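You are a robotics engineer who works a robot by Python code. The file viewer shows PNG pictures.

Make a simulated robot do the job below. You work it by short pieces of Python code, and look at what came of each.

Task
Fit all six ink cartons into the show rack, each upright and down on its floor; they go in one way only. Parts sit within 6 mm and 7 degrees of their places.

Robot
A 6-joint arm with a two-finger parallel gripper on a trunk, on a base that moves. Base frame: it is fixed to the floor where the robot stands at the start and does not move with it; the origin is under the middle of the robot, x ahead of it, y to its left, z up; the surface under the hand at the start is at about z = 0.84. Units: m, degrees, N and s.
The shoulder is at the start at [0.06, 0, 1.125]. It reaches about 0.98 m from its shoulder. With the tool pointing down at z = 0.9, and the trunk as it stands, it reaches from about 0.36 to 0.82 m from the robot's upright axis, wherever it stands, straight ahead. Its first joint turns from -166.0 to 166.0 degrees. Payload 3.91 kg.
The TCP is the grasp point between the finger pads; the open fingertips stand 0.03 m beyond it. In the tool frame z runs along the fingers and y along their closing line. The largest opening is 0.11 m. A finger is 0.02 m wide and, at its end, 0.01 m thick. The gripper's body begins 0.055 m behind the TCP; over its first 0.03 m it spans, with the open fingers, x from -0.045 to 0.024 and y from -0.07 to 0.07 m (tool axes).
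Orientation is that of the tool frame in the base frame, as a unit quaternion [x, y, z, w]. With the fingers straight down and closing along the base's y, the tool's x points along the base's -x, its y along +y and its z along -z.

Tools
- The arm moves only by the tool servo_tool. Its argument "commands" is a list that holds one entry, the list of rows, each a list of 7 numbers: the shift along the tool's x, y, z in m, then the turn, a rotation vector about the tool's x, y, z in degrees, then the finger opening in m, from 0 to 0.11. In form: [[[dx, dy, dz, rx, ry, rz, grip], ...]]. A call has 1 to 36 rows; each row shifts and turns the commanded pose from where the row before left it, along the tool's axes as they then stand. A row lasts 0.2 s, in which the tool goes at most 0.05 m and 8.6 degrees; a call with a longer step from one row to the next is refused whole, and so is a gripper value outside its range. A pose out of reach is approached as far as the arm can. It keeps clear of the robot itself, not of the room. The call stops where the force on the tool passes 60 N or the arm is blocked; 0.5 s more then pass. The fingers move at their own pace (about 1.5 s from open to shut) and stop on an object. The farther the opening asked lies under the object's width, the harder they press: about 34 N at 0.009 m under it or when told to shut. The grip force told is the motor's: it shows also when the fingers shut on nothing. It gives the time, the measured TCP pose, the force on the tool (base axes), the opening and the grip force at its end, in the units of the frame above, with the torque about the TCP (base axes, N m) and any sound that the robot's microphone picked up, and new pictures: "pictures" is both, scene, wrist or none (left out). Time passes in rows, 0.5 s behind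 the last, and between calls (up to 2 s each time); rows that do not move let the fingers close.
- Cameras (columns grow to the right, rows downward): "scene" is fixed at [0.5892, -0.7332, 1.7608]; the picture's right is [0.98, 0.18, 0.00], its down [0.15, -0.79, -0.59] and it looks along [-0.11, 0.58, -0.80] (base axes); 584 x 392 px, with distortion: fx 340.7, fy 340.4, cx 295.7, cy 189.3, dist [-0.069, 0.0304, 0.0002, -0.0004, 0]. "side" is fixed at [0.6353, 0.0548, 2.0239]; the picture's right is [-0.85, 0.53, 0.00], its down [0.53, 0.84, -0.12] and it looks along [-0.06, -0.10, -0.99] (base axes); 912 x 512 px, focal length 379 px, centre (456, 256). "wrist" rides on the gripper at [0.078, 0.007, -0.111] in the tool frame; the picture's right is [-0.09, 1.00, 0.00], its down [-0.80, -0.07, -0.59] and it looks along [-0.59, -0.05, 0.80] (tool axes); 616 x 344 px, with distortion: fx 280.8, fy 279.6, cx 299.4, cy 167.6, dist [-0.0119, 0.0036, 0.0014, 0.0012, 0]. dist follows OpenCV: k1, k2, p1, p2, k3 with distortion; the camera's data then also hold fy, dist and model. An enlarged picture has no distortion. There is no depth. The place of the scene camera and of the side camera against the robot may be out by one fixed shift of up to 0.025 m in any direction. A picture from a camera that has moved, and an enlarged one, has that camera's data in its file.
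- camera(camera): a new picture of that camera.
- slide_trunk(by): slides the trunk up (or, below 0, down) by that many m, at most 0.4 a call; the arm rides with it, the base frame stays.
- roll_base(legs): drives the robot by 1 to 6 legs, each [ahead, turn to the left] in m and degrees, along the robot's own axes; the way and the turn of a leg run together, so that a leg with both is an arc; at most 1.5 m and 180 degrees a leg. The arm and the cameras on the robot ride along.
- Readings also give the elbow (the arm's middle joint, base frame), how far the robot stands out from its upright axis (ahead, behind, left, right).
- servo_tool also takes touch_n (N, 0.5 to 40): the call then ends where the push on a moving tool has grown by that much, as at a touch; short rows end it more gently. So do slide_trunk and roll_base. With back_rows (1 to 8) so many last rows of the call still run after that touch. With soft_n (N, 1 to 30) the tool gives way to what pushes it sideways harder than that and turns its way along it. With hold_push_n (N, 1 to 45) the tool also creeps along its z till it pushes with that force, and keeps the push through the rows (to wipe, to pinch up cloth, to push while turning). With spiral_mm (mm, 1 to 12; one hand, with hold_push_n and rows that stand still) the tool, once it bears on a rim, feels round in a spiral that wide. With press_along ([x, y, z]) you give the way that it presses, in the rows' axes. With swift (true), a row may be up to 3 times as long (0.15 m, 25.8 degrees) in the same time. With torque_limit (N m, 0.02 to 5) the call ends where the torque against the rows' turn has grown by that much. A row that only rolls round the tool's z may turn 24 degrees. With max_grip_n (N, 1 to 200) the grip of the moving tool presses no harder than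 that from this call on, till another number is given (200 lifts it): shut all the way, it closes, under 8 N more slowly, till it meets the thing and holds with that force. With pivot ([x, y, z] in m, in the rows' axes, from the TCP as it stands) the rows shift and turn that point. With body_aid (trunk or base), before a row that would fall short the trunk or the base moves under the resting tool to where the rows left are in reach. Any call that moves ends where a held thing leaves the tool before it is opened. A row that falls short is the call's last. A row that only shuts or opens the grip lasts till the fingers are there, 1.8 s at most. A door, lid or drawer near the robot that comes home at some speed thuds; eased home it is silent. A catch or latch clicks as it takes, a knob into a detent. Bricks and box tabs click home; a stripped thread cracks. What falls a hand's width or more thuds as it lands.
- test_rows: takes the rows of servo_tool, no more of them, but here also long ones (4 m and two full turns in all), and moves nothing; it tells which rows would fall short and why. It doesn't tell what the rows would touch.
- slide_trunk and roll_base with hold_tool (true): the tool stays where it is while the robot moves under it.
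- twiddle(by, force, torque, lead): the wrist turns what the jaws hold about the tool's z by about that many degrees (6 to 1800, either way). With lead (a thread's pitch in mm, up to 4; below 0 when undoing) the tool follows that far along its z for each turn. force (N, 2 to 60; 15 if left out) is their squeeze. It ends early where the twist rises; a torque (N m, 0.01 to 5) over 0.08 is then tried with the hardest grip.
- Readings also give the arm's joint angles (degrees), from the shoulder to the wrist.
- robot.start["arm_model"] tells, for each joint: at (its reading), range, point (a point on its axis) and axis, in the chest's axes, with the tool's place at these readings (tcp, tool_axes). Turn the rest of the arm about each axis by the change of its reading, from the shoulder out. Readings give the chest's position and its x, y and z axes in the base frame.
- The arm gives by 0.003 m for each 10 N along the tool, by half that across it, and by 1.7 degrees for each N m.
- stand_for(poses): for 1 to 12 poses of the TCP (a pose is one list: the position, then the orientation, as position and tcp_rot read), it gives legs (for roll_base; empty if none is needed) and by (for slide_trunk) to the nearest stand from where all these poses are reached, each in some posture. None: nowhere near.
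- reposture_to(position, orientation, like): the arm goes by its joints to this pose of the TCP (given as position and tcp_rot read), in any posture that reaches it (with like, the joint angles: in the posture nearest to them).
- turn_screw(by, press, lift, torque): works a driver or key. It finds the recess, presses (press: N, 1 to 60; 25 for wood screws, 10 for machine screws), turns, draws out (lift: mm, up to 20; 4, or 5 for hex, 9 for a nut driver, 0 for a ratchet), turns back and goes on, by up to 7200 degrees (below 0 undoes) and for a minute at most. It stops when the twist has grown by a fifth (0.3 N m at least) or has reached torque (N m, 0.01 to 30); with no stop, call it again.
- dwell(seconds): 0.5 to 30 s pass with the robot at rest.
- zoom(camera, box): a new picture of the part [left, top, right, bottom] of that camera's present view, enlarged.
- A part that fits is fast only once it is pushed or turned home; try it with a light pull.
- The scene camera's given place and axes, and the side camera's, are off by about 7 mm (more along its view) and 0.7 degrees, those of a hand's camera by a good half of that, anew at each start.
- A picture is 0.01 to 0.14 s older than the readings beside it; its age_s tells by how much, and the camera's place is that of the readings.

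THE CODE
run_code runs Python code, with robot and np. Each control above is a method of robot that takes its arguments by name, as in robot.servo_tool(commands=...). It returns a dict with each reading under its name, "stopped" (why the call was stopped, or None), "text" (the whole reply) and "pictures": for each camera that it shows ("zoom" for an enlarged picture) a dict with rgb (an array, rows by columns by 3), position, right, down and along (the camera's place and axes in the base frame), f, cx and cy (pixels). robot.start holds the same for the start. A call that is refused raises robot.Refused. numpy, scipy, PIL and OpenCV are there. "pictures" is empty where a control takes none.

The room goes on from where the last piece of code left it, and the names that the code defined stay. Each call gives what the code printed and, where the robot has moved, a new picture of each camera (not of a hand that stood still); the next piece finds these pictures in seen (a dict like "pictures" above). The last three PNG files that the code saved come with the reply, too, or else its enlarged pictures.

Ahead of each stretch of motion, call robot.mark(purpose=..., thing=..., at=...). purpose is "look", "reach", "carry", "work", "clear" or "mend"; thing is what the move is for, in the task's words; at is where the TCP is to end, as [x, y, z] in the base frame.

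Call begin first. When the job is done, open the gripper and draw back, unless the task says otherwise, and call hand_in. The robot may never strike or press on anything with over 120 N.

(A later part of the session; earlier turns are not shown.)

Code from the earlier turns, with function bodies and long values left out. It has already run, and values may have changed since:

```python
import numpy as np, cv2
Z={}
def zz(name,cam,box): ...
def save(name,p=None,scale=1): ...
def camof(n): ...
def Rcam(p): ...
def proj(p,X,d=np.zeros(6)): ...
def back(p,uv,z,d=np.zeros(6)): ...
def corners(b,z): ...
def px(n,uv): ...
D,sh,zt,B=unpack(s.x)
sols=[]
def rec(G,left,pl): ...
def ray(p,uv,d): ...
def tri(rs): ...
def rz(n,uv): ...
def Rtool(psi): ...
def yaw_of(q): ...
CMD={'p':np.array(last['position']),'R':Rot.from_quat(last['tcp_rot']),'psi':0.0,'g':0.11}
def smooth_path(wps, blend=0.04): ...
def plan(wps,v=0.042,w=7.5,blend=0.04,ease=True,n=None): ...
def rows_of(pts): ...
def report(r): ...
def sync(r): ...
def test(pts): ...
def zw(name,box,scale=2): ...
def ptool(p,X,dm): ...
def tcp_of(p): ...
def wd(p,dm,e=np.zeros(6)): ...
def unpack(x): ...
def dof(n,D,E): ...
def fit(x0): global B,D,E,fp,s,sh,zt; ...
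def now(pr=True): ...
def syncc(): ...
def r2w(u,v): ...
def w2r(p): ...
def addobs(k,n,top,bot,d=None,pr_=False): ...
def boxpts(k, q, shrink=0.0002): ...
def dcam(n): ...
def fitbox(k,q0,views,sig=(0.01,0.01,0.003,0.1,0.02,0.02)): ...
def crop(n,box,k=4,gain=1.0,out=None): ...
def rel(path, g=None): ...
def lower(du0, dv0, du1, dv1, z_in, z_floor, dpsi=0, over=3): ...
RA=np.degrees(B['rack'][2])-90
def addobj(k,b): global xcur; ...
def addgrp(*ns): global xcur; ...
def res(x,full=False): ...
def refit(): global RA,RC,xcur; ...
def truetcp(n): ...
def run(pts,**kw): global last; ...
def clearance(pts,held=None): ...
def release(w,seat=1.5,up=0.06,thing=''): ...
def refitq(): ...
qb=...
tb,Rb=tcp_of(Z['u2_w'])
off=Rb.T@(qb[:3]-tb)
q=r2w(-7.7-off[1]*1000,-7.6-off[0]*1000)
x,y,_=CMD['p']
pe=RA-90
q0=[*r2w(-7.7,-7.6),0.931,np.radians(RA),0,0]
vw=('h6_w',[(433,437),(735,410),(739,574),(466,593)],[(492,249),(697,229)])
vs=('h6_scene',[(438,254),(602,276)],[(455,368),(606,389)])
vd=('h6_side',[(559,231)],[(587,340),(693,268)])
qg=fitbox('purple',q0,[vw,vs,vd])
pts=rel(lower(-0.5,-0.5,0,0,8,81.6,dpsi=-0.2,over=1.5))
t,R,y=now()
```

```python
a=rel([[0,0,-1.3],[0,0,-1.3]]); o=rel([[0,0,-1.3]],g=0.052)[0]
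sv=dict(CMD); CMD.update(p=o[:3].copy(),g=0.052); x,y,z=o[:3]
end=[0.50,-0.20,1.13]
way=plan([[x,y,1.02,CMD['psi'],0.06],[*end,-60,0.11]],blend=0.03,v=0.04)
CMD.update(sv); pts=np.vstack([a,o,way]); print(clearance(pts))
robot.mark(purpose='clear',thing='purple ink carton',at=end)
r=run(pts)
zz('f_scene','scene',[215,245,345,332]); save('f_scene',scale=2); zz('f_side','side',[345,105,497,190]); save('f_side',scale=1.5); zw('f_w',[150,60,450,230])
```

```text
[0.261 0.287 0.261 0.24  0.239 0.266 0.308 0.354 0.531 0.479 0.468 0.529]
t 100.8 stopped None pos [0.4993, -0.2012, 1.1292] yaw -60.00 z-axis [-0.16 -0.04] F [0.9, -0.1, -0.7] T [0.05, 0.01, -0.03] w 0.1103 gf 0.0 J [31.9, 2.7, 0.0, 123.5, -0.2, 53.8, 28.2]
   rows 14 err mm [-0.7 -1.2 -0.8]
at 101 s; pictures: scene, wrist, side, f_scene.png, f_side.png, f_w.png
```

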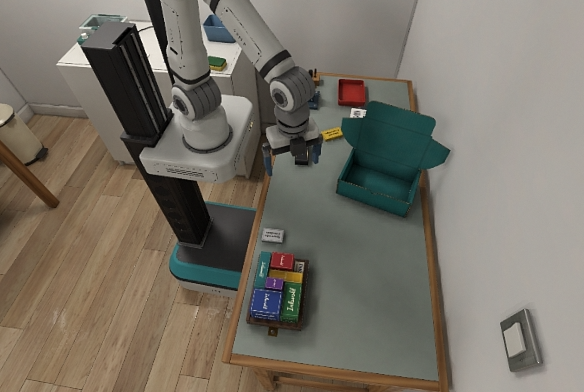

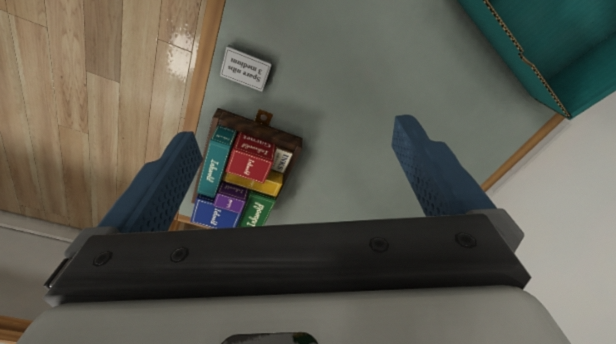

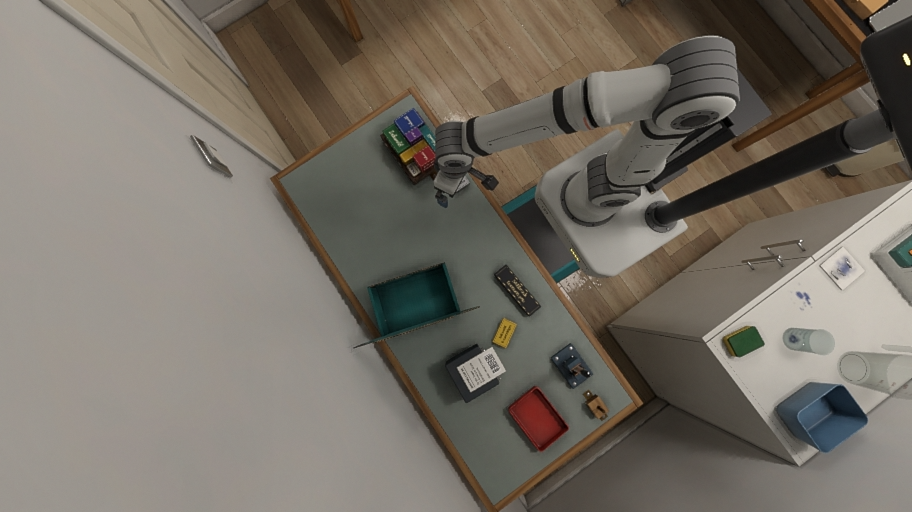

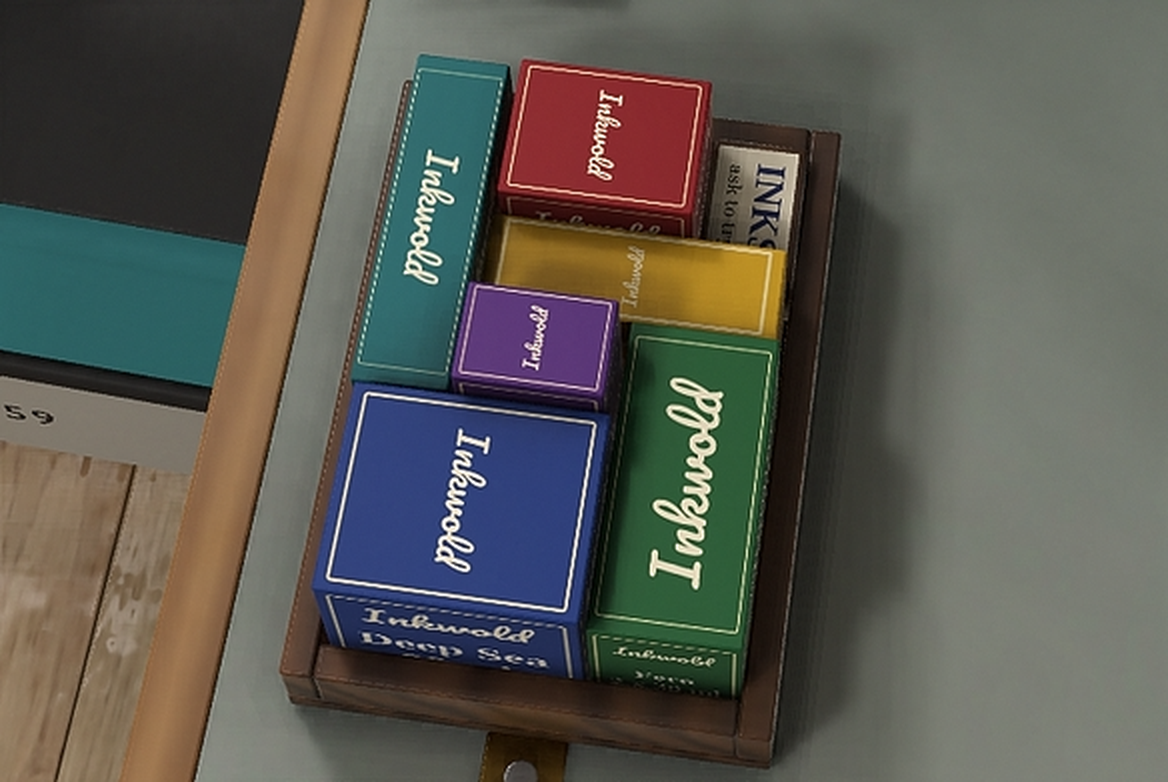

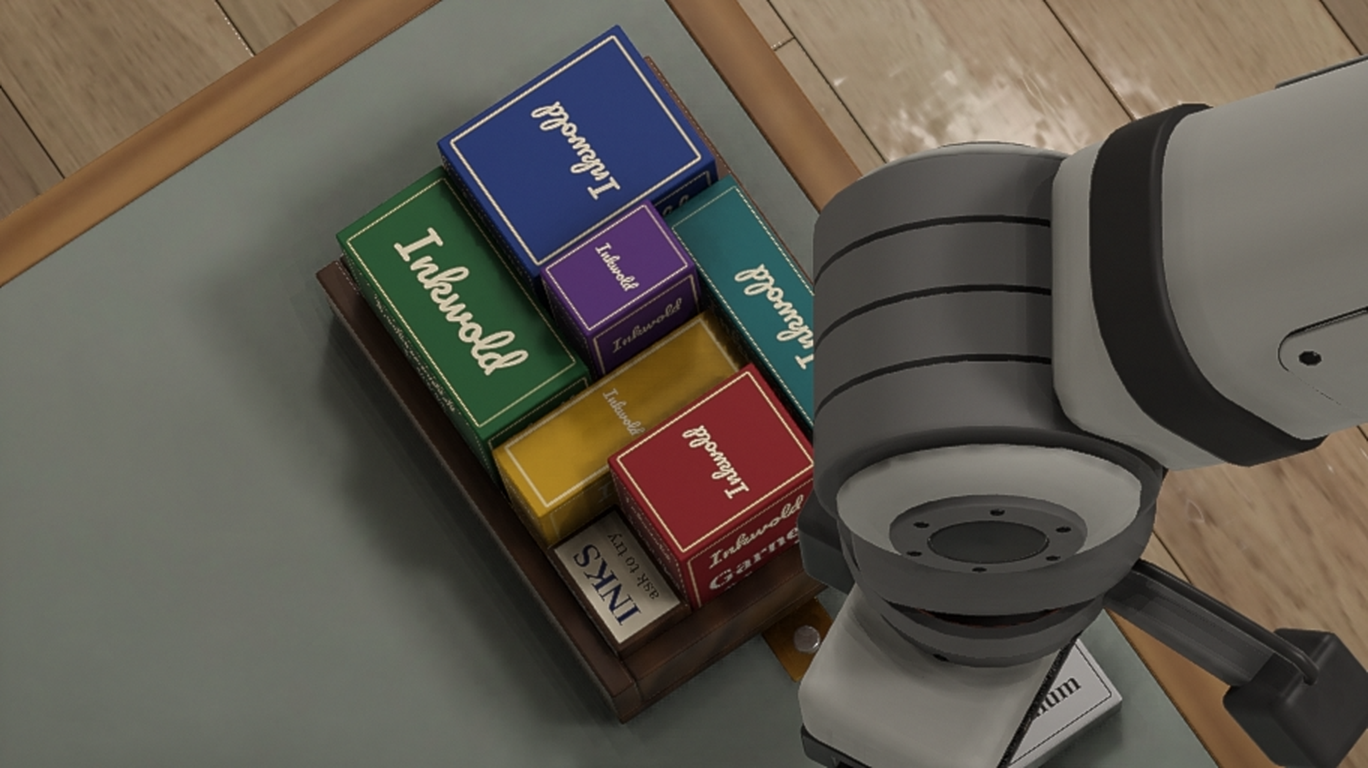

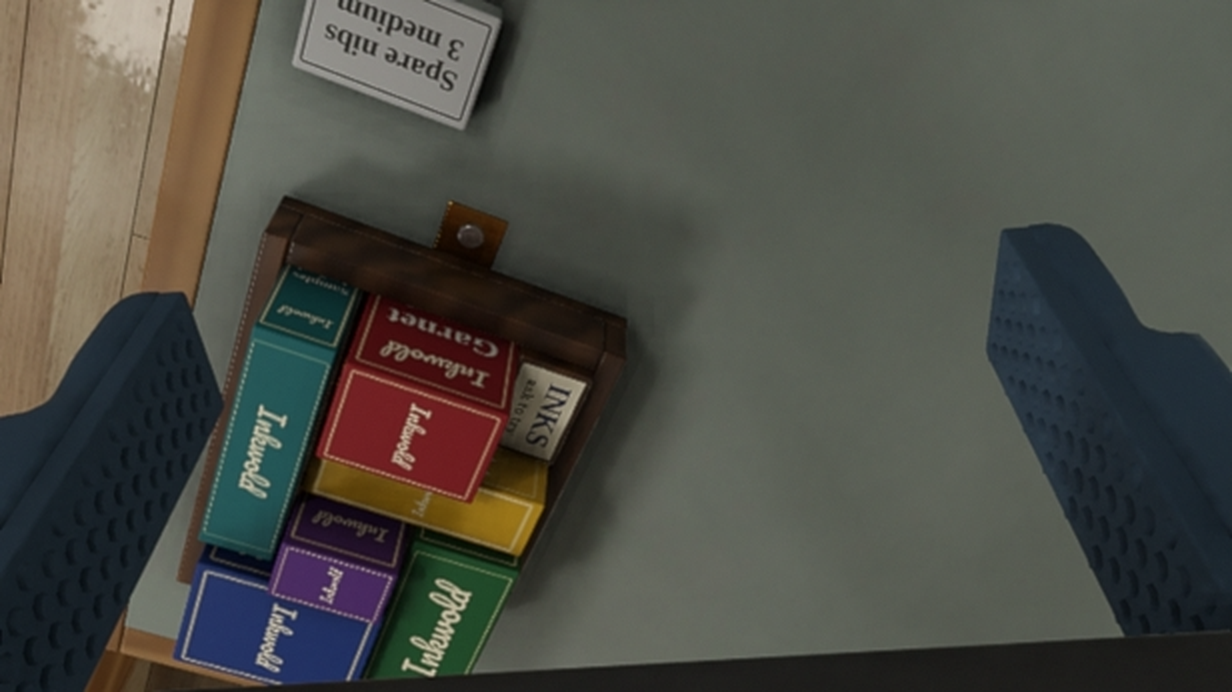

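```python
addobj('purpleP',[*r2w(-7.7,-7.6),np.radians(RA),0.043,0.028,0.0883])
addobs('purpleP','f_scene',[(469,281),(620,302),(603,396),(451,375)],[])
addobs('purpleP','f_side',[(541,269),(648,200),(695,267),(588,337)],[])
refitq()
for k,(i,j,a,b_) in sols[0][1].items():
    nom=np.array([(i+a/2)*15-60,(j+b_/2)*15-82.5]); P=B[k+'P']
    print(k,'offset mm',(w2r(P)-nom).round(1),'turn %.1f'%((np.degrees(P[2])-RA+45)%90-45),'bottom over table mm %.1f'%((P[5]-B[k][5])*1000))
```

```text
blue offset mm [ 1.8 -1.2] turn 0.1 bottom over table mm 9.0
teal offset mm [-1.1  0.2] turn -0.1 bottom over table mm 8.5
purple offset mm [-0.7 -1. ] turn -0.5 bottom over table mm 7.5
gold offset mm [-0.3  1. ] turn -0.1 bottom over table mm 7.9
red offset mm [1.  0.9] turn -0.2 bottom over table mm 7.8
green offset mm [0.8 0.9] turn 0.3 bottom over table mm 8.0
at 101 s; pictures: none, as the robot has not moved
```

Request:
hand_in()

```text
Handed in.
```

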